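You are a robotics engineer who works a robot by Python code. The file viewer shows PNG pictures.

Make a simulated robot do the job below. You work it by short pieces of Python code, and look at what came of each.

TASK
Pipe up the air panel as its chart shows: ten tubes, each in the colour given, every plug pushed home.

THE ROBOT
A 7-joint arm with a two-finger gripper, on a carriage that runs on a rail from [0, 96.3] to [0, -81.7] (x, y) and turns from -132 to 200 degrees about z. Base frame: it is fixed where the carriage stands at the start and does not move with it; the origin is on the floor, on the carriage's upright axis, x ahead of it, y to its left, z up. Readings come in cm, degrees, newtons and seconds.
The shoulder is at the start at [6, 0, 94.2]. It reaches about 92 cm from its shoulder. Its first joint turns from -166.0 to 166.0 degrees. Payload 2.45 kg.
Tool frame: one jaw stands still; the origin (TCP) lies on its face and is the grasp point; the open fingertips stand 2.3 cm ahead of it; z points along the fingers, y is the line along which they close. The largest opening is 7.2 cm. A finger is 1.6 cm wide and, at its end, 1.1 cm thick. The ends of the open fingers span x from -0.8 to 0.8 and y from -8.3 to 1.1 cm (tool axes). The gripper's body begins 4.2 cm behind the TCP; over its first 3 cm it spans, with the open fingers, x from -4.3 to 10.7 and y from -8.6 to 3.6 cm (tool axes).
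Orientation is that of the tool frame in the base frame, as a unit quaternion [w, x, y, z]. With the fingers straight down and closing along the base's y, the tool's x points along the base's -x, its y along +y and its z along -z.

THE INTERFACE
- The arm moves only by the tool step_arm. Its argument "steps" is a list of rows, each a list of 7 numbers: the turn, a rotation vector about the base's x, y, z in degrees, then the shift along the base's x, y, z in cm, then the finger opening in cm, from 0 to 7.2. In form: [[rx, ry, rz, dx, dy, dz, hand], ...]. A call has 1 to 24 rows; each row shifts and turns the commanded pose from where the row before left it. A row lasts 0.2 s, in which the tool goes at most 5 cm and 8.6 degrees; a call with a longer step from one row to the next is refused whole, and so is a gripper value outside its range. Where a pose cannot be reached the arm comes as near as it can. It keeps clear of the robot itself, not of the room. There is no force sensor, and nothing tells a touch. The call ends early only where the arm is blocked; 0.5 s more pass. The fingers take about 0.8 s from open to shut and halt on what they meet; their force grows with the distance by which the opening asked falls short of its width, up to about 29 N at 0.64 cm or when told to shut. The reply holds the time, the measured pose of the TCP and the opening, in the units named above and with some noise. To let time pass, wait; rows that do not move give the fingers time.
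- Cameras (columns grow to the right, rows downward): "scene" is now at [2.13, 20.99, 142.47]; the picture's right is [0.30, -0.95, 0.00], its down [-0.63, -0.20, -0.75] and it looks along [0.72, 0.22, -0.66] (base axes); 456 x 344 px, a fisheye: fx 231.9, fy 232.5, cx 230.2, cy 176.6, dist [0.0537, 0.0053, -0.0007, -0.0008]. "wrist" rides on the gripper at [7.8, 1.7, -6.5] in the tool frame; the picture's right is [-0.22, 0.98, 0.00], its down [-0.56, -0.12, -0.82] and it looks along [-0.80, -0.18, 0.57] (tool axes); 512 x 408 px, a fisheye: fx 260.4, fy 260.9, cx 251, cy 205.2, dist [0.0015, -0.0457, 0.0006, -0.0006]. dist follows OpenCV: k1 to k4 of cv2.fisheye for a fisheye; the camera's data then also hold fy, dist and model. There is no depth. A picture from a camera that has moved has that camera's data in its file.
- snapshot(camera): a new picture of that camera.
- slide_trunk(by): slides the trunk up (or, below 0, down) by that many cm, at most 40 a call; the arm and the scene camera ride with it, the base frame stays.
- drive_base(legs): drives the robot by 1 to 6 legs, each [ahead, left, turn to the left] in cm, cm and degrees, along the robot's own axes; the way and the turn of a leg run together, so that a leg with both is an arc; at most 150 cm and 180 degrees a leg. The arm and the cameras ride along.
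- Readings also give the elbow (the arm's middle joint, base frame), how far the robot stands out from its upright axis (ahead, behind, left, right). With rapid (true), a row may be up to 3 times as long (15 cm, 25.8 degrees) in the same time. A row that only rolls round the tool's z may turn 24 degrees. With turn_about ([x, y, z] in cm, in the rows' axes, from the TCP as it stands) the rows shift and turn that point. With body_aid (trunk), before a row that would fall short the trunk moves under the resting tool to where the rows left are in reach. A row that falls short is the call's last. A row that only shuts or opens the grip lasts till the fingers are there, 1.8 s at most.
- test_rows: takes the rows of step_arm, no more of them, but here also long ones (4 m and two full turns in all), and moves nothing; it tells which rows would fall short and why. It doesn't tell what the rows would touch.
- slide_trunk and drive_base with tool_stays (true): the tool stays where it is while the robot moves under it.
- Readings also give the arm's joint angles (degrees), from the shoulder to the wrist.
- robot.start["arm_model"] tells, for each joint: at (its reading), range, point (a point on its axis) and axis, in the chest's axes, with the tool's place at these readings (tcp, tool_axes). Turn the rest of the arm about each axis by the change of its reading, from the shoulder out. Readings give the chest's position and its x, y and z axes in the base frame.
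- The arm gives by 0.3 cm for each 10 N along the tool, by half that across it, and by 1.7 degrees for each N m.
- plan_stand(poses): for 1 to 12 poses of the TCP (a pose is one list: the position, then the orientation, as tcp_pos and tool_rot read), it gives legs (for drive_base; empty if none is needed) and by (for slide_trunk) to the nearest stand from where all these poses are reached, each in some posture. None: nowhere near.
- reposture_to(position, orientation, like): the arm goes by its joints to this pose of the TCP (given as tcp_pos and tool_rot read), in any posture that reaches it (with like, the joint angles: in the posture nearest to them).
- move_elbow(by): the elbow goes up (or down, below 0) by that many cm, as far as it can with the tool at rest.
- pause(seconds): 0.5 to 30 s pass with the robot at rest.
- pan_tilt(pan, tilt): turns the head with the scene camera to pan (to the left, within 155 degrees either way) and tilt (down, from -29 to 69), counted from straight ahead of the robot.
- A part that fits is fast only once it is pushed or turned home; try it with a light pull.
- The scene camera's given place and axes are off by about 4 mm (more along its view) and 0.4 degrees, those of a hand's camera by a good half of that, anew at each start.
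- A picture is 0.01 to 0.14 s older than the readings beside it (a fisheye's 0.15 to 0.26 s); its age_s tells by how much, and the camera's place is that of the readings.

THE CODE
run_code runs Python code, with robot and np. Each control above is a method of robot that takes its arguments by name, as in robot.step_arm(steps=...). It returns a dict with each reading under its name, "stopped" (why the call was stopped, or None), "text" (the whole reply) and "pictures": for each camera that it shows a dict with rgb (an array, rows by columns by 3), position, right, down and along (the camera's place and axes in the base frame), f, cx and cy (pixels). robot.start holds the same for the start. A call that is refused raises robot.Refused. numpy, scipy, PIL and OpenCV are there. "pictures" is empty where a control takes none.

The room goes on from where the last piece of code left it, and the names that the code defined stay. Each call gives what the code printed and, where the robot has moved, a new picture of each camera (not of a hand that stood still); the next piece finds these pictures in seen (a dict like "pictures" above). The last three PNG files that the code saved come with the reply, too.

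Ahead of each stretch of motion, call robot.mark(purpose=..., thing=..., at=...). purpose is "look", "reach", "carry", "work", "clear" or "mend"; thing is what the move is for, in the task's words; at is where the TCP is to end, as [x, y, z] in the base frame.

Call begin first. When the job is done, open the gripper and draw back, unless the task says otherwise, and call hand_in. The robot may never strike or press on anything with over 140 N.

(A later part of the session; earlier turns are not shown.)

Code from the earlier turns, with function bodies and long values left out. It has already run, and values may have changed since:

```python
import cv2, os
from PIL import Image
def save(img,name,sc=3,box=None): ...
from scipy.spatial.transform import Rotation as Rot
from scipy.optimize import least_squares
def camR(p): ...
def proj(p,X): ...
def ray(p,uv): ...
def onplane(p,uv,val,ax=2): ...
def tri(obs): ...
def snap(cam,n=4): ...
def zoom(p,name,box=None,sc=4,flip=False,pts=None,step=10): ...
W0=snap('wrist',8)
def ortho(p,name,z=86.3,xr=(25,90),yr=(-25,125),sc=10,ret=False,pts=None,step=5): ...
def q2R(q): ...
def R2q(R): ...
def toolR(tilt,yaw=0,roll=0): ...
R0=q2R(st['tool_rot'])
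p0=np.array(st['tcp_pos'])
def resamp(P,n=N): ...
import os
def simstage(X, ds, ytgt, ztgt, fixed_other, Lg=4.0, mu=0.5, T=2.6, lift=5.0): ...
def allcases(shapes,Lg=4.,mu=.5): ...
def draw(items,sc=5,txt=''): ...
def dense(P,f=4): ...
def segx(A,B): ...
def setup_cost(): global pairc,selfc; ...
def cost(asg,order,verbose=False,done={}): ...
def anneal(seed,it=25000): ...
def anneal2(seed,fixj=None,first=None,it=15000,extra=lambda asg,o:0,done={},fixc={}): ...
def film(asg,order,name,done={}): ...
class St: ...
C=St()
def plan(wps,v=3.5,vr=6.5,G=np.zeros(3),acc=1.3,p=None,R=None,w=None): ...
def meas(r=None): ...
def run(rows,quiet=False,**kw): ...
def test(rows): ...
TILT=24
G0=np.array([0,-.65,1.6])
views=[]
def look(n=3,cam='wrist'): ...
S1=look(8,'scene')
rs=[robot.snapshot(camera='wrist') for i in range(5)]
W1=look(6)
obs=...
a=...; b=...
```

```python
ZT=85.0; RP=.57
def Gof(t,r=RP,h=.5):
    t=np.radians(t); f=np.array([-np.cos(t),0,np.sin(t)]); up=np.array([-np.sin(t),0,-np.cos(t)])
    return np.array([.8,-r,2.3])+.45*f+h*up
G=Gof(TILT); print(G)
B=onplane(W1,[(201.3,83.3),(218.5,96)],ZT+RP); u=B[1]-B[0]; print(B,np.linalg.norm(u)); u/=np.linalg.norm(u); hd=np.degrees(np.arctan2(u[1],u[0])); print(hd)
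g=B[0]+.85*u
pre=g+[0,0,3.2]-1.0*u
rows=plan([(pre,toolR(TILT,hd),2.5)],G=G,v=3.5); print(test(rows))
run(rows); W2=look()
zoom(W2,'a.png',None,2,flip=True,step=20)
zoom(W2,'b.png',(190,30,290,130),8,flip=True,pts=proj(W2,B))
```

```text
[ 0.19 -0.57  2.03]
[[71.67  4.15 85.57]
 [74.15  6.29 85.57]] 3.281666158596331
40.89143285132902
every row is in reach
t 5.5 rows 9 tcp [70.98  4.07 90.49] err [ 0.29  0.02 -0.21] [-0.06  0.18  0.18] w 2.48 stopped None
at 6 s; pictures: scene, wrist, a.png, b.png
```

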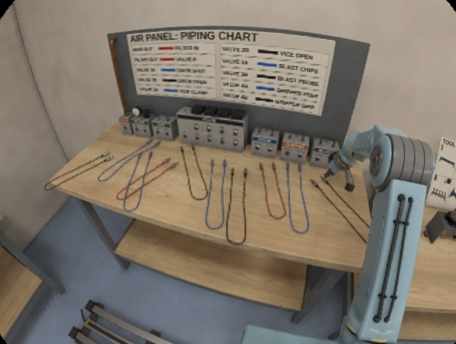

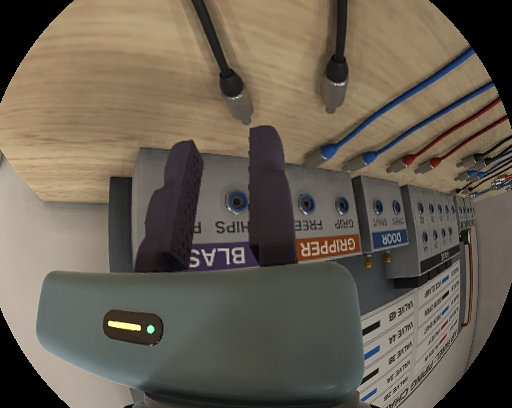

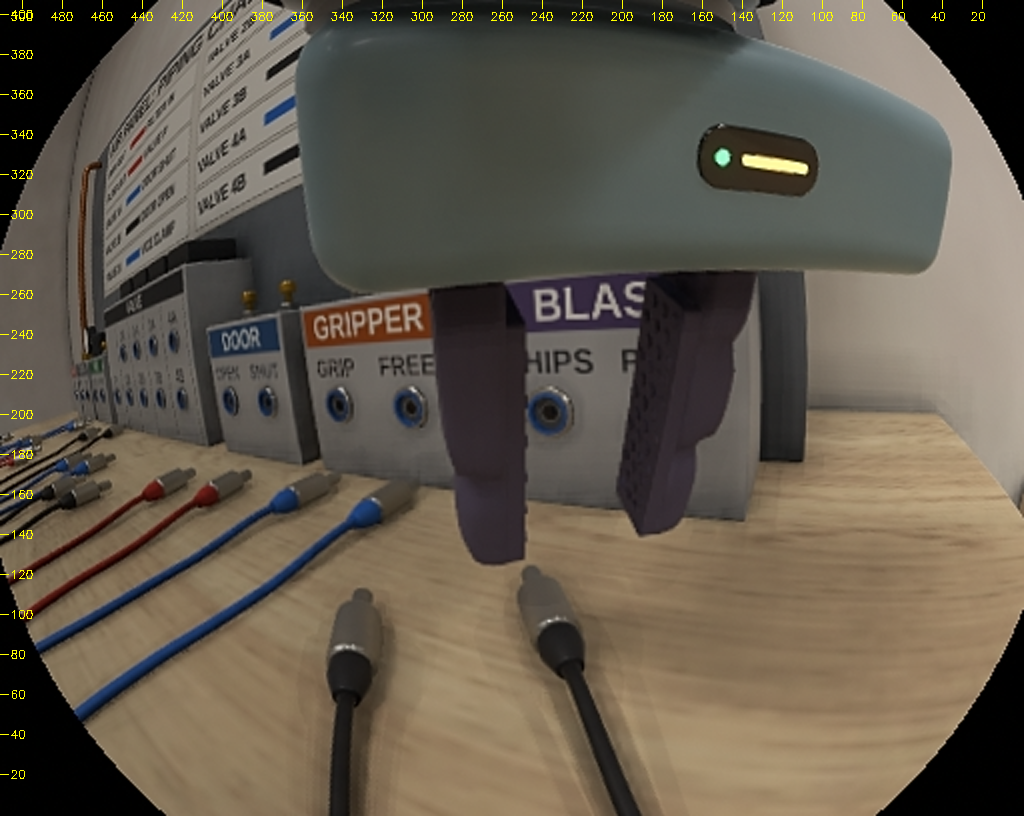

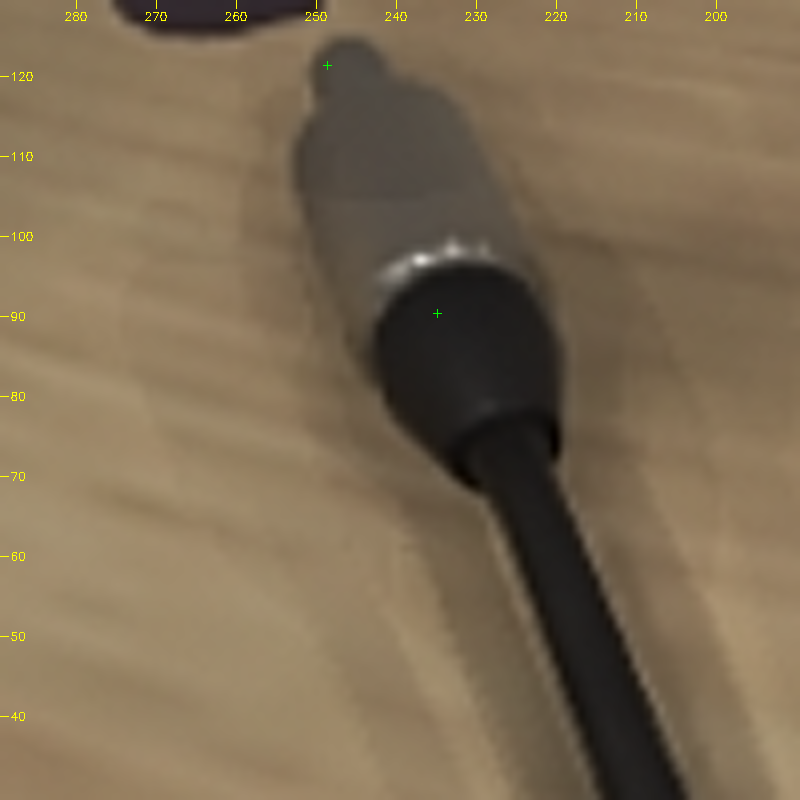

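```python
for v in views: print(v['id'],v['Rt'].T@(v['position']-v['tcp']),np.round(camR(v)@v['Rt'],4).tolist())
zoom(W2,'a.png',(215,180,350,225),11,flip=True)
zoom(W2,'b.png',(345,160,480,255),11,flip=True)
zoom(W2,'c.png',(290,55,440,180),8,flip=True)
```

```text
0 [ 7.64  1.72 -6.39] [[-0.2166, 0.9763, 0.0001], [-0.5596, -0.124, -0.8195], [-0.8, -0.1776, 0.5731]]
1 [ 7.59  1.77 -6.49] [[-0.2182, 0.9759, -0.0031], [-0.5591, -0.1276, -0.8192], [-0.7999, -0.177, 0.5734]]
2 [ 7.59  1.77 -6.49] [[-0.2182, 0.9759, -0.0031], [-0.5591, -0.1276, -0.8192], [-0.7999, -0.177, 0.5734]]
3 [ 7.62  1.77 -6.61] [[-0.2168, 0.9762, 0.0002], [-0.5594, -0.124, -0.8196], [-0.8001, -0.1778, 0.573]]
at 6 s; pictures: a.png, b.png, c.png
```

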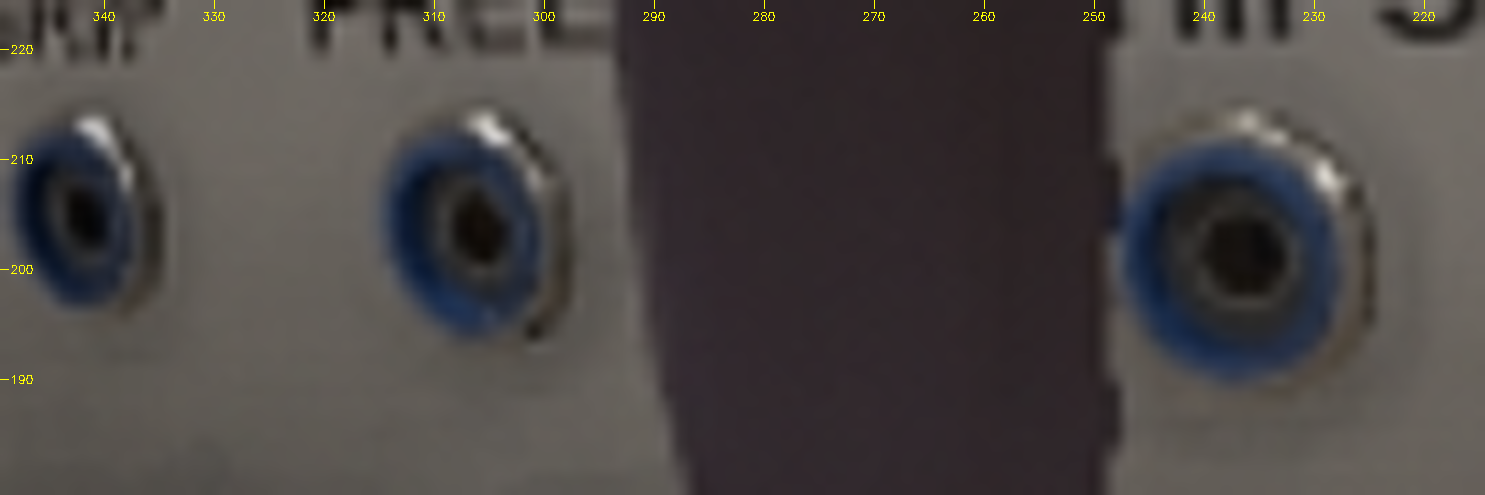

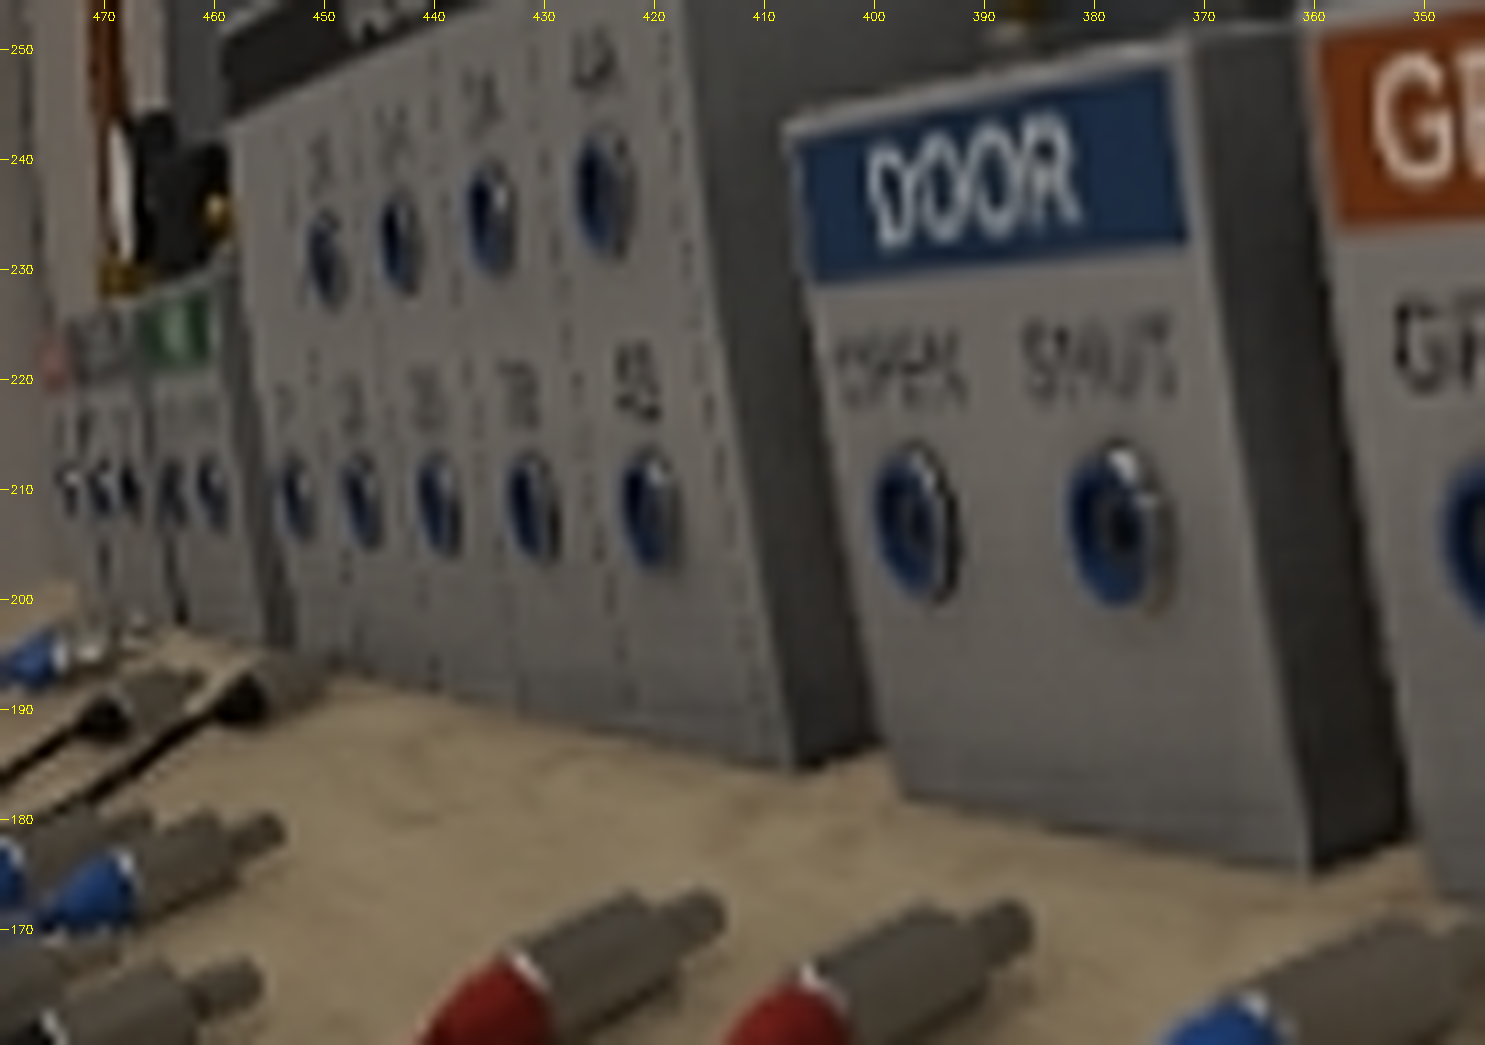

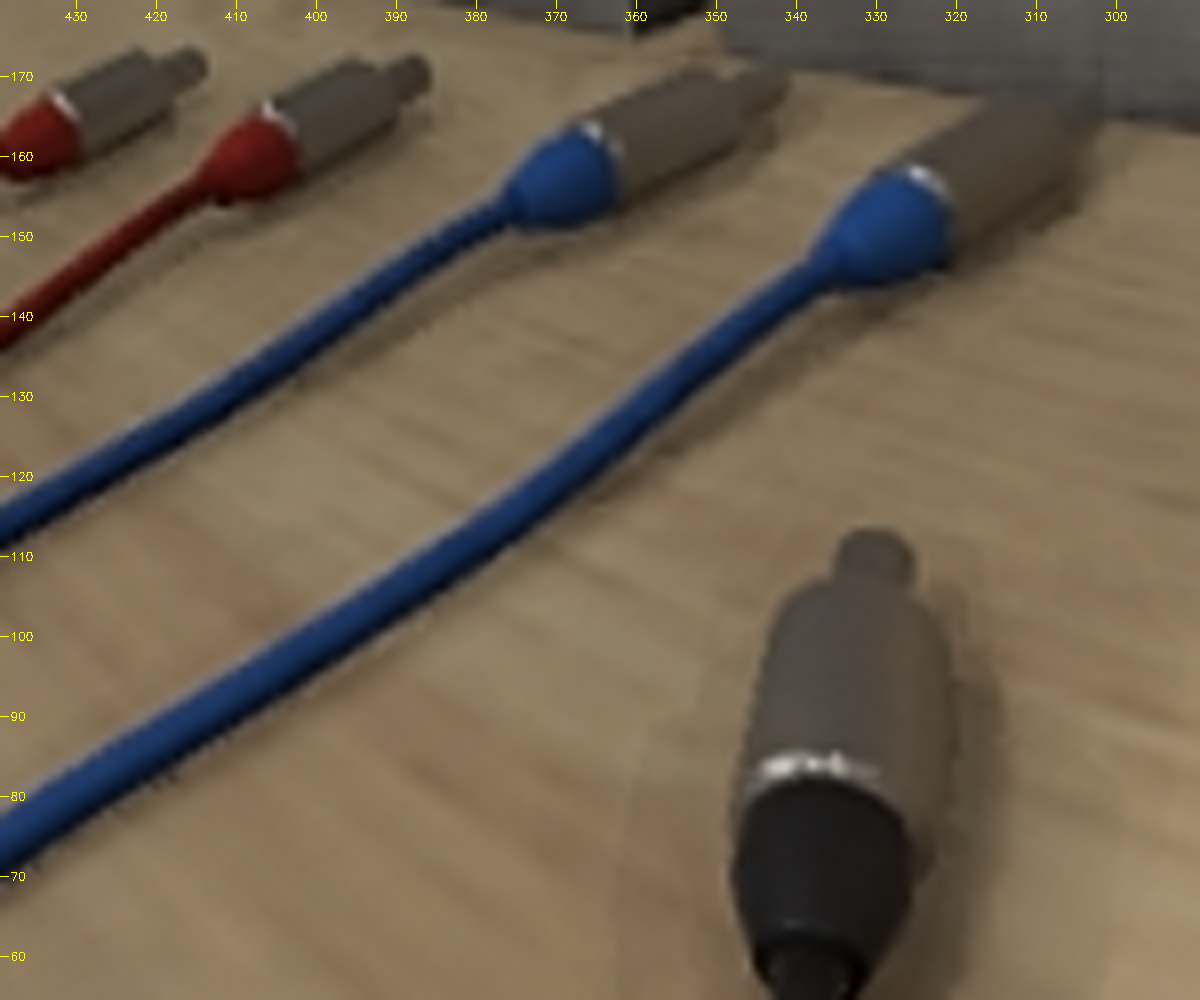

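```python
from scipy.special import ndtr
from scipy.spatial import ConvexHull
ANG=np.linspace(0,2*np.pi,28,endpoint=False)
def circ(c,u,r):
    u=np.array(u,float);a=np.cross(u,[0,0,1.]);a/=np.linalg.norm(a);b=np.cross(u,a)
    return np.array(c)+r*(np.cos(ANG)[:,None]*a+np.sin(ANG)[:,None]*b)
def sdist(uv,pix):
    e=ConvexHull(uv).equations; return (pix@e[:,:2].T+e[:,2]).max(1)
def fingermask(p):
    if 'fm' not in p:
        im=cv2.GaussianBlur(p['rgb'].astype(np.float32),(0,0),1.2); r,g,b=im[...,0],im[...,1],im[...,2]
        m=((b-g>3.5)&(r-g>2.5)&(r<b*1.35)).astype(np.uint8); m=cv2.morphologyEx(m,cv2.MORPH_OPEN,np.ones((5,5),np.uint8))
        m[:118]=0; m[:,305:]=0; m[:,:70]=0; m[262:,30:370]=1
        p['fm']=cv2.dilate(m,np.ones((4,4),np.uint8))>0
    return p['fm']
def roi(p,uvs,mar):
    uv=np.vstack(uvs); H,W=p['rgb'].shape[:2]; lo=np.maximum(np.floor(uv.min(0)-mar),0).astype(int); hi=np.minimum(np.ceil(uv.max(0)+mar),[W-1,H-1]).astype(int)
    U,V=np.meshgrid(np.arange(lo[0],hi[0]+1),np.arange(lo[1],hi[1]+1)); pix=np.stack([U.ravel(),V.ravel()],1)
    ok=np.min([sdist(q,pix) for q in uvs],0)<mar
    if p['rgb'].shape[1]==512: ok&=~fingermask(p)[pix[:,1],pix[:,0]]
    pix=pix[ok]; return pix.astype(float),np.sqrt(p['rgb'][pix[:,1],pix[:,0]].astype(float)+10)*16
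def resid(masks,pix,col,extra=[]):
    L=[np.ones(len(pix))]
    for m in masks: L=[l*(1-m) for l in L]+[m]
    c=(pix-pix.mean(0))/20; A=np.stack(L+[L[0]*c[:,0],L[0]*c[:,1]]+[L[0]*e for e in extra],1)
    co=np.linalg.solve(A.T@A+1e-4*np.eye(A.shape[1]),A.T@col); return (col-A@co).ravel()
PD=np.array([.87,.72,.5,.28,.15,.2])  # metal r, blue r, inner r, bore r, blue stand-out, recess
ex=np.array([1.,0,0])
def portpolys(p,c,D):
    f=lambda dx,r:proj(p,circ(c+dx*ex,ex,r))
    return [np.vstack([f(.45,D[0]),f(D[4],D[0])]),np.vstack([f(D[4],D[1]),f(0,D[1])]),f(0,D[2]),f(D[5],D[2]),f(D[5],D[3])]
def portres(p,c,D,pix,col,sg=.65):
    m=[ndtr(-sdist(q,pix)/sg) for q in portpolys(p,c,D)]
    return resid([m[0],m[1],m[2],m[2]*m[3],m[2]*m[4]],pix,col)
def fitport(p,c,D=None,rng=.45):
    D=PD if D is None else D; c=np.array(c,float)
    for it in range(2):
        pix,col=roi(p,portpolys(p,c,D)[:1],4 if it==0 and rng>0 else 2)
        if len(pix)<25: return None
        if it==0 and rng>0:
            gs=np.arange(-rng,rng+.01,.15); c=min((c+[0,a,b] for a in gs for b in gs),key=lambda q:np.sum(portres(p,q,D,pix,col,1.)**2))
        else:
            r=least_squares(lambda x:portres(p,c+[0,x[0]-1,x[1]-1],D,pix,col),[1.,1.],diff_step=.005,loss='soft_l1',f_scale=8); c=c+[0,r.x[0]-1,r.x[1]-1]
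            return c,1-np.sum(r.fun**2)/np.sum((col-col.mean(0))**2),len(pix)
PT={'BPR':[80.4,3.3,89],'BCH':[80.4,8.55,89],'GFR':[80.4,15.9,89],'GGR':[80.4,21.1,89],'DSH':[80.4,28.4,89],'DOP':[80.4,33.67,89],'4B':[80.35,43.1,89],'3B':[80.35,48.9,89],'2B':[80.35,54.7,89],'1B':[80.3,60.5,89],'P':[80.3,66.4,89],
'4A':[80.35,43.1,94],'3A':[80.35,48.9,94],'2A':[80.3,54.7,94],'1A':[80.3,60.5,94],'VOP':[80.3,75.8,89],'VCL':[80.3,81,89],'FOUT':[80.3,88.3,89],'FIN':[80.3,93.5,89],'MAIN':[80.3,101,89]}
PT={k:np.array(v,float) for k,v in PT.items()}
ks=['BCH','GFR','GGR','DSH']; c0=[fitport(W2,PT[k],rng=.75)[0] for k in ks]; print(c0)
rr=[roi(W2,portpolys(W2,c,PD)[:1],2) for c in c0]
f=lambda x:np.concatenate([portres(W2,c0[i]+[0,x[6+2*i]-1,x[7+2*i]-1],x[:6],*rr[i]) for i in range(4)])
r=least_squares(f,np.r_[PD,np.ones(8)],diff_step=.01); print(r.x); PD=r.x[:6]
def overlay(p,polys,name,sc=8,mar=12,flip=True,ret=False):
    uv=np.vstack(polys); H,W=p['rgb'].shape[:2]; x0,y0=np.maximum(np.floor(uv.min(0)-mar),0).astype(int); x1,y1=np.minimum(np.ceil(uv.max(0)+mar),[W,H]).astype(int)
    im=cv2.resize(p['rgb'][y0:y1,x0:x1],None,fx=sc,fy=sc,interpolation=cv2.INTER_CUBIC); im=(255*(im/255.)**.75).astype(np.uint8)
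    for q in polys:
        h=q[ConvexHull(q).vertices]; cv2.polylines(im,[np.round(((h-[x0,y0]+.5)*sc-.5)*8).astype(np.int32)],True,(0,255,0),1,cv2.LINE_AA,3)
    if flip: im=im[::-1,::-1].copy()
    if ret: return im
    Image.fromarray(im).save(name)
overlay(W2,sum([portpolys(W2,c0[i]+[0,r.x[6+2*i]-1,r.x[7+2*i]-1],PD) for i in range(3)],[]),'a.png',10,5)
GD=np.array([.6,2.2,.9,.28,1.2,.56,.33,.2]) # body r, body len, nose len, nose r, boot len, boot r0, r1, tube r
def dirv(h,pt=0): h=np.radians(h);pt=np.radians(pt); return np.array([np.cos(h)*np.cos(pt),np.sin(h)*np.cos(pt),np.sin(pt)])
def plugpolys(p,b,u,D=None):
    D=GD if D is None else D; f=lambda s,r:proj(p,circ(b+s*u,u,r))
    return [np.vstack([f(D[1],D[3]),f(D[1]+D[2]-.1,D[3]),f(D[1]+D[2],D[3]-.08)]),np.vstack([f(0,D[0]-.06),f(.08,D[0]),f(D[1]-.08,D[0]),f(D[1],D[0]-.08)]),np.vstack([f(0,D[5]),f(-D[4],D[6])]),np.vstack([f(-D[4],D[7]),f(-D[4]-1.,D[7])])]
def plugres(p,b,u,pix,col,D=None,sg=.65):
    sd=[sdist(q,pix) for q in plugpolys(p,b,u,D)]; m=[ndtr(-s/sg) for s in sd]
    band=ndtr(-(sd[2]-2.2*10/np.linalg.norm(b-p['position']))/sg)*m[1]
    return resid([m[0],m[1],band,m[2],m[3]],pix,col,[np.exp(-np.maximum(np.min(sd,0),0)/4)])
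def plugroi(p,b,u,mar,D=None):
    D=GD if D is None else D
    q=plugpolys(p,b,u,D); pix,col=roi(p,q[:3],mar)
    return pix,col
sets=[]
for p,b,h in [(W2,onplane(W2,(231.5,86),85.6)[0],41),(W2,onplane(W2,(336,71.5),85.6)[0],41),(W2,onplane(W2,(326.5,151),85.6)[0],3),(W2,onplane(W2,(366.5,157.5),85.6)[0],3),(W2,onplane(W2,(406.5,160),85.6)[0],15),(W1,onplane(W1,(201.3,83.3),85.6)[0],41),(W1,onplane(W1,(234.6,64),85.6)[0],41)]:
    sets.append((p,b,h))
for it in range(2):
    rr=[plugroi(p,b,dirv(h),4) for p,b,h in sets]
    f=lambda x:np.concatenate([plugres(p,b+[x[8+3*i]-1,x[9+3*i]-1,0],dirv(h+20*(x[10+3*i]-1)),*rr[i],x[:8]) for i,(p,b,h) in enumerate(sets)])
    r=least_squares(f,np.r_[GD,np.ones(3*len(sets))],diff_step=.01,loss='soft_l1',f_scale=8,max_nfev=15); x=r.x; GD=x[:8]
    sets=[(p,b+[x[8+3*i]-1,x[9+3*i]-1,0],h+20*(x[10+3*i]-1)) for i,(p,b,h) in enumerate(sets)]
print(GD); [print(b,h) for p,b,h in sets]
overlay(W2,sum([plugpolys(p,b,dirv(h)) for p,b,h in sets[:5]],[]),'b.png',6,5)
```

```text
[array([80.4 ,  8.53, 88.81]), array([80.4 , 15.91, 88.83]), array([80.4 , 21.31, 88.81]), array([80.4 , 28.81, 88.82])]
[0.52 0.9  0.67 0.29 0.02 0.28 0.97 1.03 1.02 1.01 0.95 1.02 0.93 1.  ]
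[0.56 2.24 1.1  0.24 1.09 0.56 0.35 0.16]
[71.47  3.92 85.6 ] 40.08120831056156
[68.27  7.77 85.6 ] 40.523267497300445
[75.83 14.53 85.6 ] 12.109856948533457
[75.15 19.36 85.6 ] 7.8422334865264105
[73.32 24.54 85.6 ] 19.18878782508038
[71.55  4.23 85.6 ] 40.278704323768174
[68.36  8.07 85.6 ] 39.65388182039897
at 6 s; pictures: a.png, b.png
```

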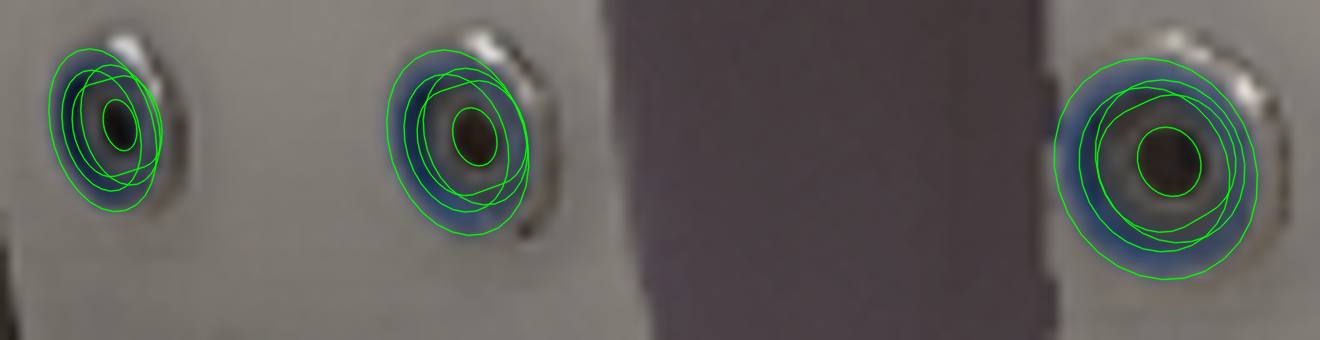

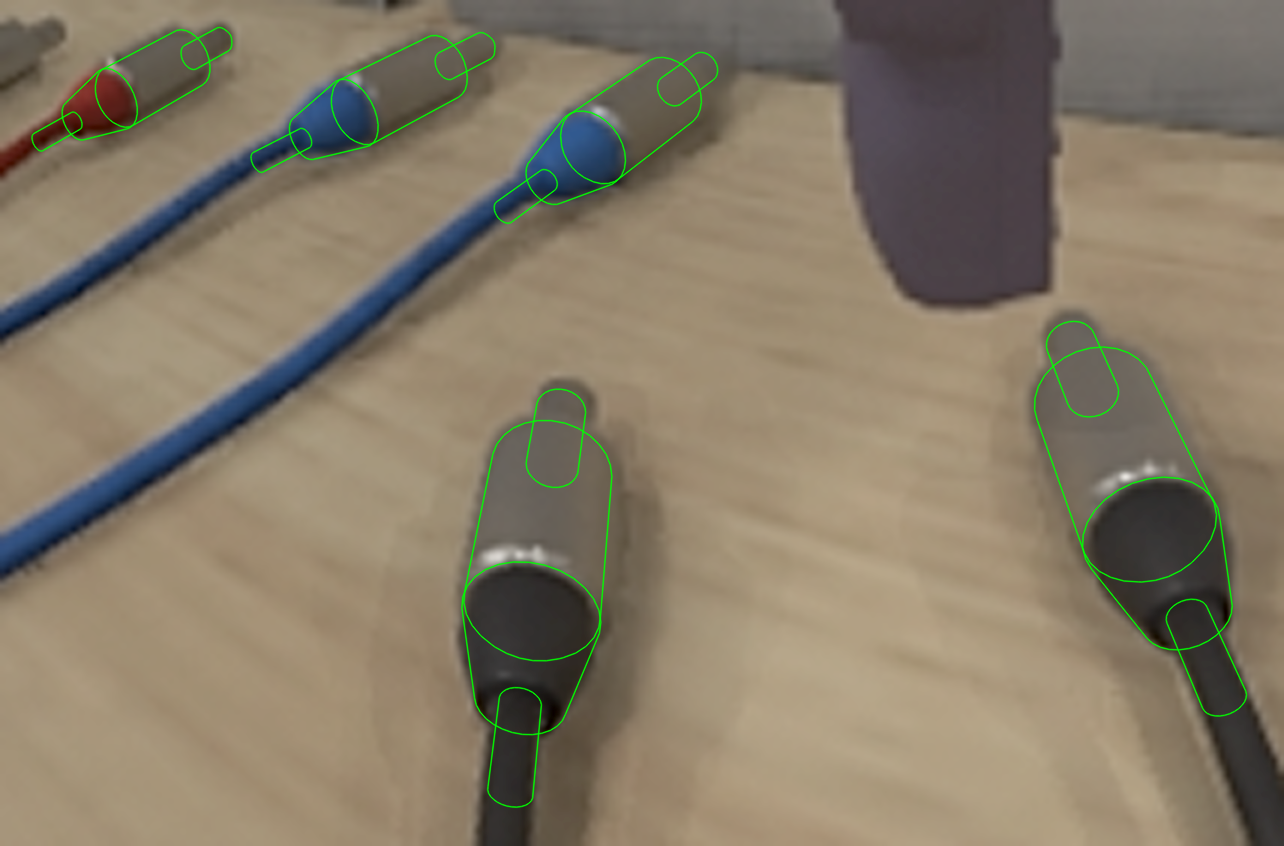

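```python
PD=np.array([.9,.76,.52,.29,.08,.2]); GD=np.array([.59,2.24,1.1,.26,1.09,.56,.35,.19])
views[1]=views[2]
OB=[]  # (view id, name, uv, weight)
def addports(p,names,rng=.6,minq=.7):
    out=[]
    for k in names:
        uv=proj(p,PT[k])[0]
        if not(5<uv[0]<507 and 5<uv[1]<403) or fingermask(p)[int(uv[1]),int(uv[0])]: continue
        r=fitport(p,PT[k],rng=rng)
        if r is None or r[1]<minq: print('skip',k,r); continue
        out.append((k,r[0],r[1])); OB.append((p['id'],k,proj(p,r[0])[0],1.))
    return out
right=['BPR','BCH','GFR','GGR','DSH','DOP','4B','3B','2B','1B','P','4A','3A','2A','1A']
for p in (W0,W1,W2):
    o=addports(p,right if p is not W2 else right[:8]+right[11:13],rng=.9 if p is W2 else .3,minq=.55); print([(k,c[1:].round(2).tolist(),round(float(q),2)) for k,c,q in o])
overlay(W2,sum([portpolys(W2,c,PD) for k,c,q in o[:3]],[]),'a.png',10,5)
zoom(W2,'b.png',(160,115,300,275),6,flip=True)
zoom(W0,'c.png',(75,145,140,215),9,flip=True)
```

```text
[('BPR', [3.33, 88.91], 0.96), ('BCH', [8.6, 88.84], 0.95), ('DSH', [28.42, 88.89], 0.92), ('DOP', [33.63, 88.87], 0.91), ('4B', [43.15, 88.91], 0.9), ('3B', [48.97, 88.91], 0.91), ('2B', [54.8, 88.94], 0.87), ('1B', [60.61, 88.89], 0.86), ('P', [66.6, 88.98], 0.95), ('4A', [43.15, 93.92], 0.92), ('3A', [48.99, 93.91], 0.9), ('2A', [54.75, 93.97], 0.88), ('1A', [60.55, 93.96], 0.92)]
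[('BPR', [3.33, 88.82], 0.79), ('BCH', [8.56, 88.85], 0.8), ('GGR', [21.12, 88.86], 0.85), ('DSH', [28.44, 88.83], 0.85), ('DOP', [33.69, 88.85], 0.83), ('4B', [43.21, 88.9], 0.85), ('3B', [49.01, 88.91], 0.86), ('2B', [54.84, 88.91], 0.83), ('1B', [60.58, 88.94], 0.82), ('P', [66.56, 88.98], 0.86), ('4A', [43.19, 93.92], 0.84), ('3A', [48.99, 93.92], 0.83), ('2A', [54.81, 93.96], 0.89), ('1A', [60.61, 93.99], 0.88)]
[('BCH', [8.48, 88.84], 0.7), ('GFR', [15.9, 88.83], 0.7), ('GGR', [21.26, 88.8], 0.75), ('DSH', [28.77, 88.83], 0.8), ('DOP', [34.14, 88.8], 0.73), ('4B', [43.84, 88.8], 0.83), ('3B', [49.85, 88.77], 0.85), ('4A', [43.84, 93.93], 0.9), ('3A', [49.91, 93.97], 0.82)]
at 6 s; pictures: a.png, b.png, c.png
```

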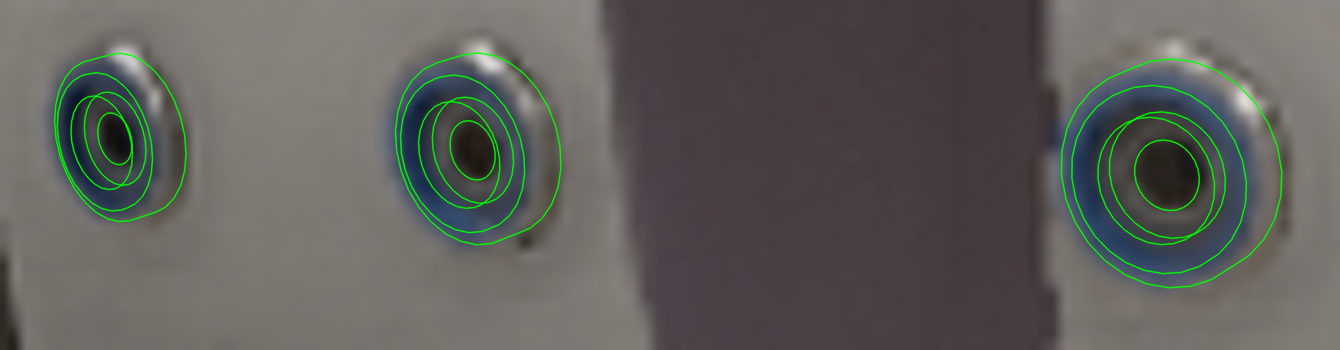

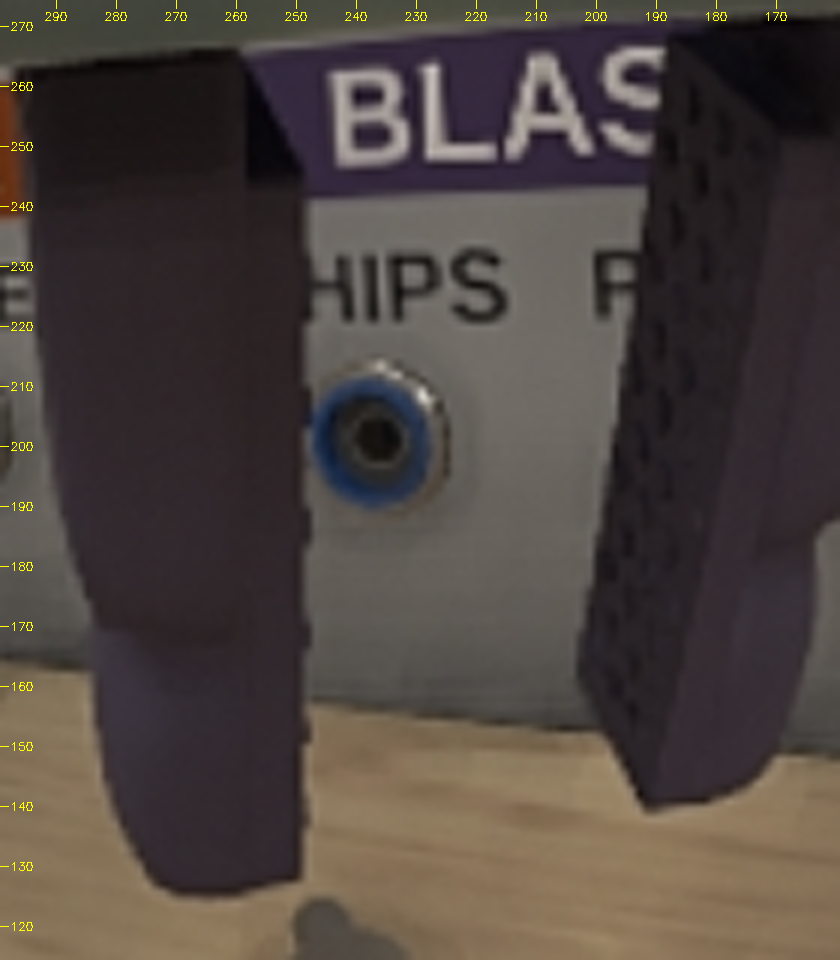

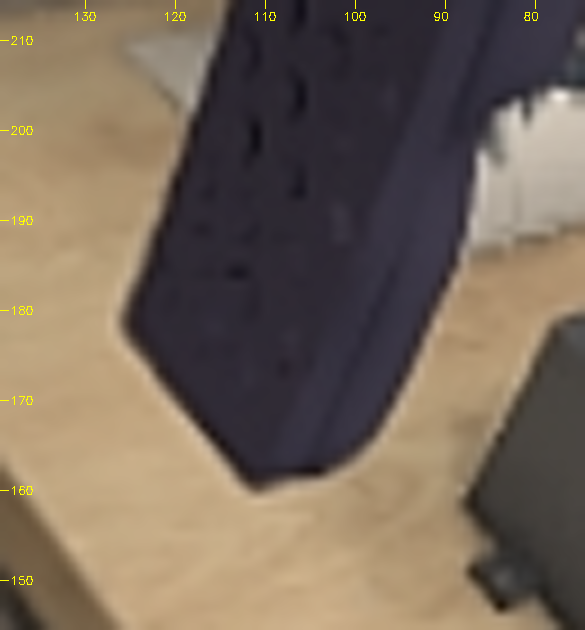

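```python
PD=np.array([.95,.8,.55,.29,.05,.22])
OB=[]
for p in (W0,W1,W2): addports(p,right if p is not W2 else right[:8]+right[11:13],rng=.9 if p is W2 else .3,minq=.55)
Mt=np.array([7.62,1.75,-6.49]); MR=np.mean([camR(v)@v['Rt'] for v in views],0); U,_,Vt=np.linalg.svd(MR); MR=U@Vt
FO=[((.8,0,2.3),(248.6,127.8)),((.8,-2.48,2.3),(191.2,139.2)),((-.8,-2.48,2.3),(203.3,162)),((.8,-7.21,2.3),(111,160)),((-.8,-7.21,2.3),(126,179))]
def corr(p,d):
    q=dict(p); R=camR(p); q['position']=p['position']+R.T@d[:3]; R=Rot.from_rotvec(np.radians(d[3:6])).as_matrix().T@R
    q['right'],q['down'],q['along']=R; return q
toolcam=dict(W0); toolcam.update(position=Mt,right=MR[0],down=MR[1],along=MR[2])
# plug observations (band centre and nose tip as pixels)
def fitplug(p,b,h,rng=0,z=None,hr=0):
    b=np.array(b,float)
    if z is not None: b=onplane(p,proj(p,b),z)[0]
    if rng:
        pix,col=plugroi(p,b,dirv(h),5+rng*260/np.linalg.norm(b-p['position']))
        if len(pix)>1500: ii=np.random.RandomState(0).choice(len(pix),1500,replace=False); pix,col=pix[ii],col[ii]
        u=dirv(h);v=dirv(h+90); gs=np.linspace(-rng,rng,2*int(np.ceil(rng/.25))+1)
        b,h=min(((b+a*u+c*v,h+e) for a in gs[::2] for c in gs for e in([0] if not hr else[-hr,0,hr])),key=lambda q:np.sum(plugres(p,q[0],dirv(q[1]),pix,col,sg=1.5)**2))
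    for sg,mar in((1.2,6),(.65,4)):
        pix,col=plugroi(p,b,dirv(h),mar)
        r=least_squares(lambda x:plugres(p,b+[x[0]-1,x[1]-1,0],dirv(h+20*(x[2]-1)),pix,col,sg=sg),[1.,1,1],diff_step=.005,loss='soft_l1',f_scale=8,max_nfev=20)
        b=b+[r.x[0]-1,r.x[1]-1,0]; h=h+20*(r.x[2]-1)
    return b,h,1-np.sum(r.fun**2)/np.sum((col-col.mean(0))**2)
PL={'K4R':([71.5,4.1,85.6],40),'K4L':([68.3,7.9,85.6],40),'B4R':([75.8,14.7,85.6],10),'B4L':([75.2,19.5,85.6],7),'R2R':([73.3,24.7,85.6],18)}
POB=[]
for k,(b,h) in PL.items():
    for p in(W1,W2):
        b1,h1,q=fitplug(p,b,h,rng=.5); print(k,p['id'],b1,round(h1,1),round(q,2)); POB.append((p['id'],k,proj(p,b1+.3*dirv(h1))[0],1.))
def BA(verbose=True):
    names=sorted({o[1] for o in OB}); pn=sorted({o[1] for o in POB}); nv=len(views)
    def un(x):
        d=x[:6]; dt=x[6:9]; x0,xs,zl,zs,zu,zp=x[9:15]; ys=x[15:15+len(names)]; pp=x[15+len(names):15+len(names)+2*len(pn)].reshape(-1,2); dv=x[15+len(names)+2*len(pn):].reshape(nv,6)
        P={k:np.array([x0+xs*(y-50)/100,y,(zu if k[-1]=='A' else zl)+zs*(y-50)/100]) for k,y in zip(names,ys)}
        return d,dt,P,{k:np.r_[q,zp] for k,q in zip(pn,pp)},dv
    def f(x):
        d,dt,P,Q,dv=un(x); cs=[corr(v,d+dv[i]) for i,v in enumerate(views)]; R=[]
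        for i,k,uv,w in OB: R.append((proj(cs[i],P[k])[0]-uv)*w/.3)
        for i,k,uv,w in POB: R.append((proj(cs[i],Q[k])[0]-uv)*w/.6)
        tc=corr(toolcam,d)
        for X,uv in FO: R.append((proj(tc,np.array(X)+dt)[0]-uv)/1.2)
        R+= [d[:3]/.25,d[3:]/.3,dt/.1,[x[12]/.1],(dv/[.02,.02,.02,.04,.04,.04]).ravel()]
        return np.concatenate(R)
    x0=np.r_[np.zeros(9),80.4,0,88.9,0,93.9,85.6,[PT[k][1] for k in names],np.ravel([PL[k][0][:2] for k in pn]),np.zeros(6*nv)]
    r=least_squares(f,x0,loss='soft_l1'); d,dt,P,Q,dv=un(r.x); sd=np.sqrt(np.diag(np.linalg.inv(r.jac.T@r.jac)))
    if verbose: print('d',d,'dt',dt,'panel',r.x[9:15],'\nsd',sd[:15],'rms',np.sqrt(np.mean(r.fun[:2*len(OB)]**2))*.3,'finger',r.fun[2*len(OB)+2*len(POB):][:10]*1.2,'plug',r.fun[2*len(OB):][:2*len(POB)]*.6)
    return d,dt,P,Q,r.x[9:15]
DC,DT,P_,Q_,pan=BA(); print({k:v.round(2).tolist() for k,v in P_.items()}); print(Q_)
```

```text
K4R 2 [71.55  4.24 85.6 ] 40.4 0.9
K4R 3 [71.46  3.92 85.6 ] 40.0 0.93
K4L 2 [68.36  8.07 85.6 ] 39.7 0.9
K4L 3 [68.26  7.76 85.6 ] 40.5 0.9
B4R 2 [76.06 14.85 85.6 ] 6.9 0.76
B4R 3 [75.84 14.51 85.6 ] 11.6 0.67
B4L 2 [75.44 19.77 85.6 ] 6.7 0.85
B4L 3 [75.15 19.33 85.6 ] 7.3 0.76
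R2R 2 [73.58 25.01 85.6 ] 19.7 0.85
R2R 3 [73.31 24.52 85.6 ] 19.3 0.84
d [-0.13  0.04  0.27 -0.   -0.09 -0.08] dt [ 0.04 -0.07 -0.  ] panel [80.42 -0.21 88.86 -0.02 93.87 85.45] 
sd [0.13 0.11 0.15 0.09 0.13 0.12 0.1  0.12 0.09 0.13 0.35 0.12 0.1  0.12 0.12] rms 0.11682590949657497 finger [-1.38 -0.08  0.99 -0.55  1.21  1.07 -0.49 -0.24  0.21  0.13] plug [-0.43  0.29  0.16  0.01 -0.04  0.08  0.03 -0.01  0.2   0.01 -0.12 -0.18  0.04 -0.12 -0.05  0.06  0.03 -0.06 -0.04  0.02]
{'1A': [80.4, 60.18, 93.87], '1B': [80.4, 60.19, 88.86], '2A': [80.41, 54.39, 93.87], '2B': [80.41, 54.4, 88.86], '3A': [80.42, 48.61, 93.87], '3B': [80.42, 48.61, 88.86], '4A': [80.43, 42.82, 93.87], '4B': [80.43, 42.82, 88.86], 'BCH': [80.51, 8.33, 88.87], 'BPR': [80.52, 3.15, 88.87], 'DOP': [80.45, 33.33, 88.86], 'DSH': [80.47, 28.13, 88.87], 'GFR': [80.49, 15.61, 88.87], 'GGR': [80.48, 20.85, 88.87], 'P': [80.38, 66.17, 88.86]}
{'B4L': array([76.03, 19.67, 85.45]), 'B4R': array([76.7 , 14.76, 85.45]), 'K4L': array([68.93,  8.1 , 85.45]), 'K4R': array([72.18,  4.19, 85.45]), 'R2R': array([74.16, 24.97, 85.45])}
at 6 s; pictures: none, as the robot has not moved
```

```python
for k,v in P_.items(): PT[k]=v
for k in('VOP','VCL','FOUT','FIN','MAIN'): PT[k]=np.array([80.42-.0021*(PT[k][1]-50),PT[k][1]-.4,88.86])
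ZP=85.45; RP=.59; G=Gof(TILT,RP,.5)
def cal(p): return corr(p,DC)
def toolof(p):
    R=camR(p).T@MR; return p['position']-R@Mt+R@DT,R
def sync(p=None):
    p=p or robot.snapshot(camera='wrist')['pictures']['wrist']; C.p,C.R=toolof(p); return p
b,h,q=fitplug(cal(W2),[71.9,4,ZP],40,z=ZP); print(b,h,q)
sync(W2); print(C.p,meas()[0])
def grasp_rows(b,h,s=.85,tilt=None,gap=.25,yaw=None,dz=0):
    tilt=tilt or TILT; yaw=h if yaw is None else yaw
    g=b+s*dirv(h)+[0,0,dz]; left=dirv(yaw+90); R=toolR(tilt,yaw); Gt=Gof(tilt,RP,.5)
    rows=plan([(g+left*(gap+.05)+[0,0,1.5],R,C.w,1.6),(g+left*gap,R,C.w,.7)],G=Gt,acc=.8)
    sh=-left*(gap-.05)
    rows+=[[0,0,0,*(sh/2),C.w*.75],[0,0,0,*(sh/2),C.w*.5],[0,0,0,0,0,0,0]]
    return rows
rows=grasp_rows(b,h); print(np.array(rows))
run(rows); W3=look(); print(toolof(W3)[0],C.p)
zoom(W3,'a.png',(170,80,300,210),7,flip=True)
```

```text
[71.92  3.99 85.45] 39.93813954066775 0.9210909063839801
[70.95  3.98 90.59] [70.98  4.07 90.49]
[[ 0.03 -0.03 -0.25  0.12  0.18 -0.23  2.5 ]
 [ 0.08 -0.06 -0.62  0.29  0.45 -0.72  2.5 ]
 [ 0.03 -0.03 -0.26  0.14  0.19 -0.8   2.5 ]
 [ 0.    0.    0.    0.02 -0.   -0.59  2.5 ]
 [ 0.    0.    0.    0.01 -0.02 -0.59  2.5 ]
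 [ 0.    0.    0.    0.   -0.02 -0.3   2.5 ]
 [ 0.    0.    0.    0.06 -0.08 -0.    1.88]
 [ 0.    0.    0.    0.06 -0.08 -0.    1.25]
 [ 0.    0.    0.    0.    0.    0.    0.  ]]
t 8.2 rows 9 tcp [71.44  4.81 87.45] err [-0.22  0.2   0.07] [ 0.09 -0.17 -0.11] w 1.16 stopped None
[71.35  4.61 87.37] [71.66  4.61 87.38]
at 8 s; pictures: scene, wrist, a.png
```

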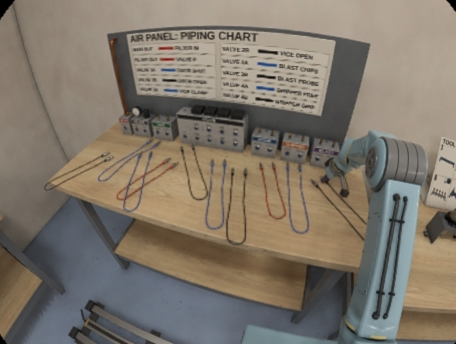

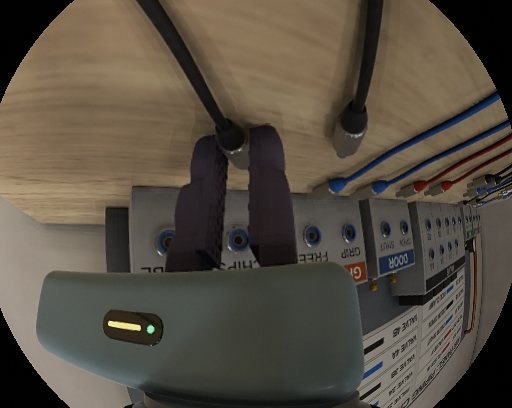

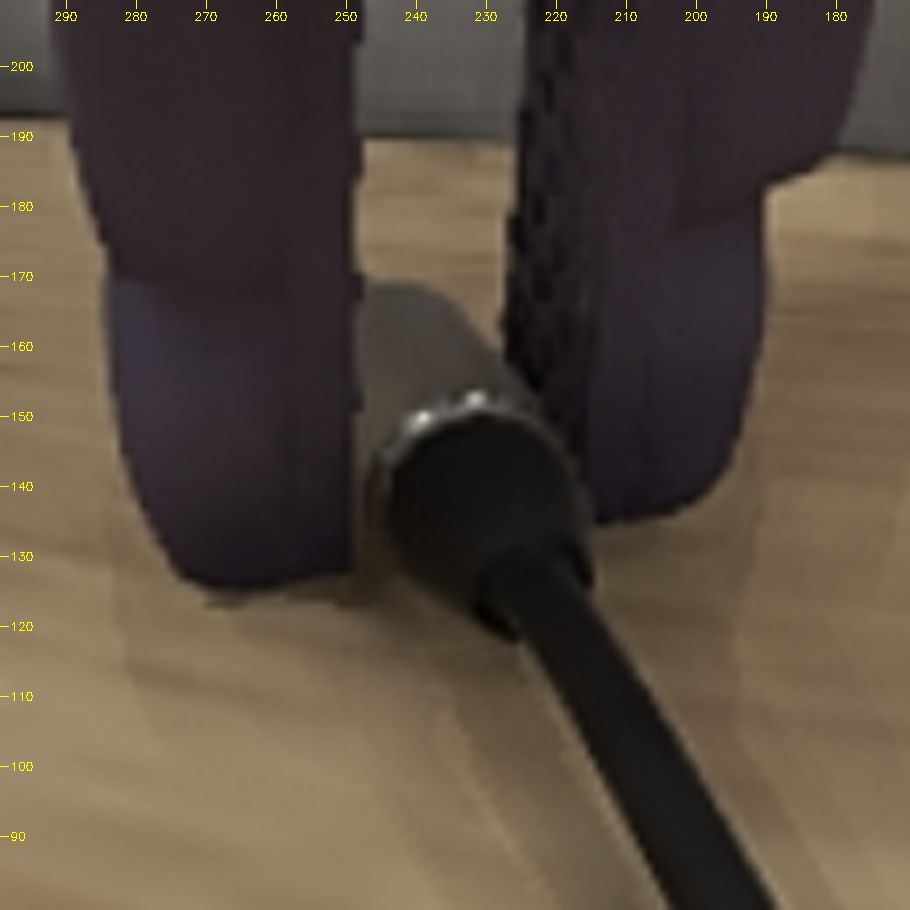

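```python
# keep the absolute commanded pose, and the small steady offset of the arm from it
C.p=C.p+np.array([70.69,4.05,90.70])-np.array([70.95,3.98,90.59]); BIAS=toolof(W3)[0]-C.p; print(BIAS)
C.p=C.p+BIAS   # from here on C.p = commanded pose + steady offset
C.R=toolof(W3)[1]
def fithand(p,b0=None,u0=None,zfix=None,name=None):
    pc=cal(p); pc['fm']=fingermask(p); tp,tR=toolof(p); w=p['w']
    b0=np.array([G[0]+.85*np.cos(np.radians(TILT)),-RP,G[2]-.85*np.sin(np.radians(TILT))]) if b0 is None else b0
    t0=TILT if u0 is None else np.degrees(np.arctan2(u0[2],-u0[0]))
    def un(x):
        t=np.radians(t0+20*(x[3]-1)); u=np.array([-np.cos(t),np.radians(20*(x[4]-1)),np.sin(t)]); u/=np.linalg.norm(u)
        return b0+x[:3]-1,u
    x=np.ones(5)
    for sg,mar in((1.5,7),(.9,4),(.65,3)):
        b,u=un(x); pix,col=plugroi(pc,tp+tR@b,tR@u,mar)
        def f(x):
            b,u=un(x); r=plugres(pc,tp+tR@b,tR@u,pix,col,sg=sg)
            ex_=[(b[1]+.8*u[1]+RP)/.03*30,np.degrees(u[1])/1.*30]
            if zfix is not None: ex_+=[((tp+tR@(b+1.1*u))[2]-zfix)/.03*30]
            return np.r_[r,ex_]
        r=least_squares(f,x,diff_step=.004,max_nfev=25); x=r.x
    b,u=un(x); q=1-np.sum(r.fun**2)/np.sum((col-col.mean(0))**2)
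    if name: overlay(pc,plugpolys(pc,tp+tR@b,tR@u),name,7,14)
    return b,u,q
def desc(b,u):
    s=(G-b)@u; hh=(b+s*u-G)@np.array([-u[2],0,u[0]])
    return 'band %s grip at s=%.2f, axis above G %.2f, tilt %.1f yaw %.1f'%(b,s,hh,np.degrees(np.arctan2(u[2],-u[0])),np.degrees(u[1]))
hb,hu,q=fithand(W3,zfix=ZP,name='a.png'); print(desc(hb,hu),q)
hb2,hu2,q=fithand(W3); print(desc(hb2,hu2),q)
tp,tR=toolof(W3); print(tp+tR@hb,tR@hu)
LN=GD[1]+GD[2]
tip=hb+LN*hu; tgt=PT['BPR']-[1.0,0,0]; cur=C.p+C.R@tip
rows=plan([(cur+[0,0,1.6],C.R,0,1.5),(tgt+[-1.6,.3,.1],toolR(TILT,4),0,2.),(tgt,toolR(TILT,0),0,1.)],G=tip,acc=.8)
print(len(rows),test(rows))
robot.mark(purpose='carry',thing='black tube plug to BLAST PROBE',at=(tgt-toolR(TILT)@tip).tolist())
run(rows); W4=look(); print(toolof(W4)[0]-C.p,np.degrees(Rot.from_matrix(toolof(W4)[1]@C.R.T).as_rotvec()))
hb3,hu3,q=fithand(W4,hb,hu,name='b.png'); print(desc(hb3,hu3),q)
```

```text
[-0.05 -0.07 -0.12]
band [ 0.59 -0.71  1.99] grip at s=0.40, axis above G -0.08, tilt 15.9 yaw 1.1 0.7843438758844709
band [ 0.17 -0.83  2.33] grip at s=-0.01, axis above G -0.31, tilt 2.1 yaw 5.7 0.5899335092913438
[72.02  4.24 85.31] [0.75 0.65 0.14]
11 every row is in reach
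t 10.7 rows 11 tcp [76.15  3.83 90.47] err [0.21 0.03 0.01] [ 0.11 -0.13  0.02] w 1.16 stopped None
[ 0.1  -0.02  0.04] [ 0.03 -0.11 -0.17]
band [ 0.7  -0.63  1.89] grip at s=0.53, axis above G -0.07, tilt 22.0 yaw 4.7 0.6594985668697554
at 11 s; pictures: scene, wrist, a.png, b.png
```

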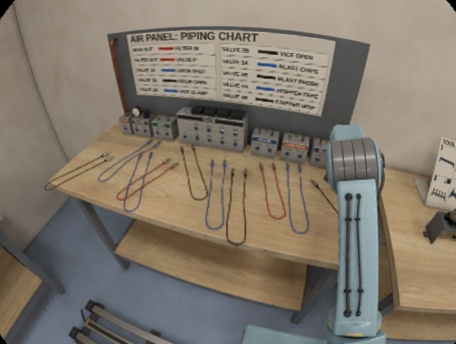

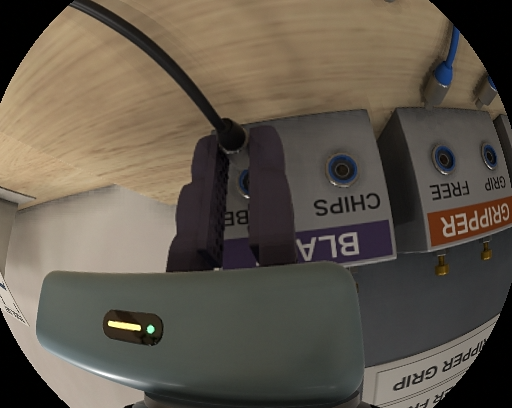

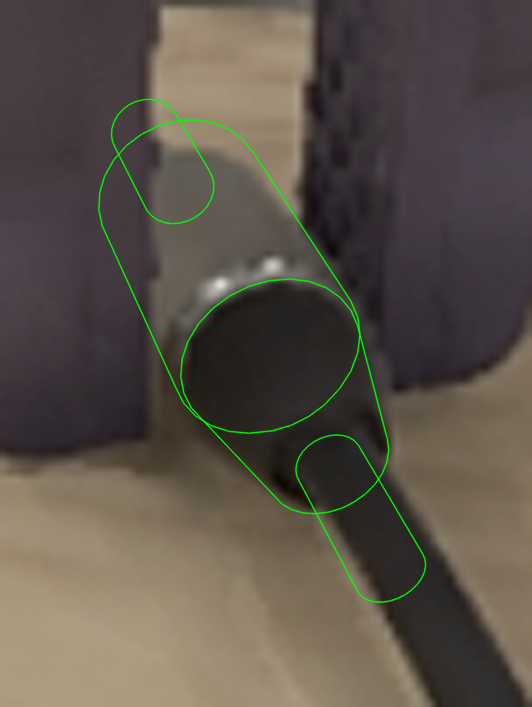

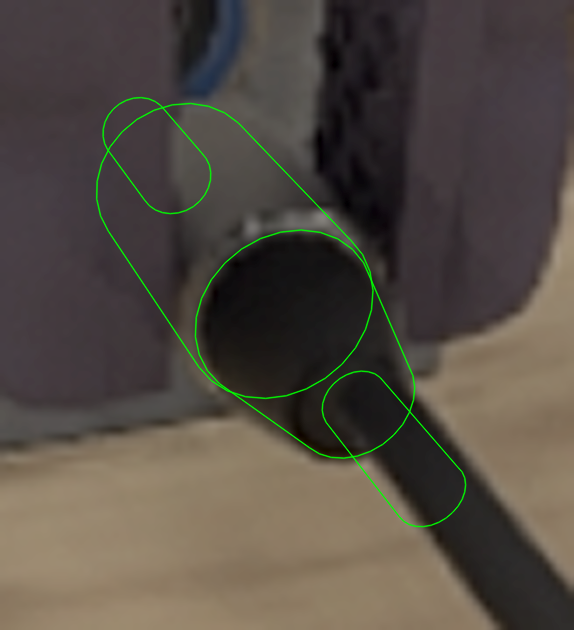

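```python
def zg(p,box,sc=9,gam=.55,polys=None,step=10):
    q=dict(p); q['rgb']=(255*(p['rgb']/255.)**gam).astype(np.uint8); zoom(q,'_t.png',box,sc,flip=True,step=step); im=np.array(Image.open('_t.png')); os.remove('_t.png')
    if polys is not None:
        x0,y0=box[:2]
        for q in polys:
            h=(q[ConvexHull(q).vertices]-[x0,y0]+.5)*sc-.5; h=np.array([im.shape[1]-1,im.shape[0]-1])-h
            cv2.polylines(im,[np.round(h*8).astype(np.int32)],True,(0,255,0),1,cv2.LINE_AA,3)
    return im
def put(ims,name,ax=1): 
    Image.fromarray(np.concatenate(ims,ax)).save(name)
box=(200,105,265,200)
put([zg(W3,box,10),zg(W4,box,10)],'a.png')
```

```text
at 11 s; pictures: a.png
```

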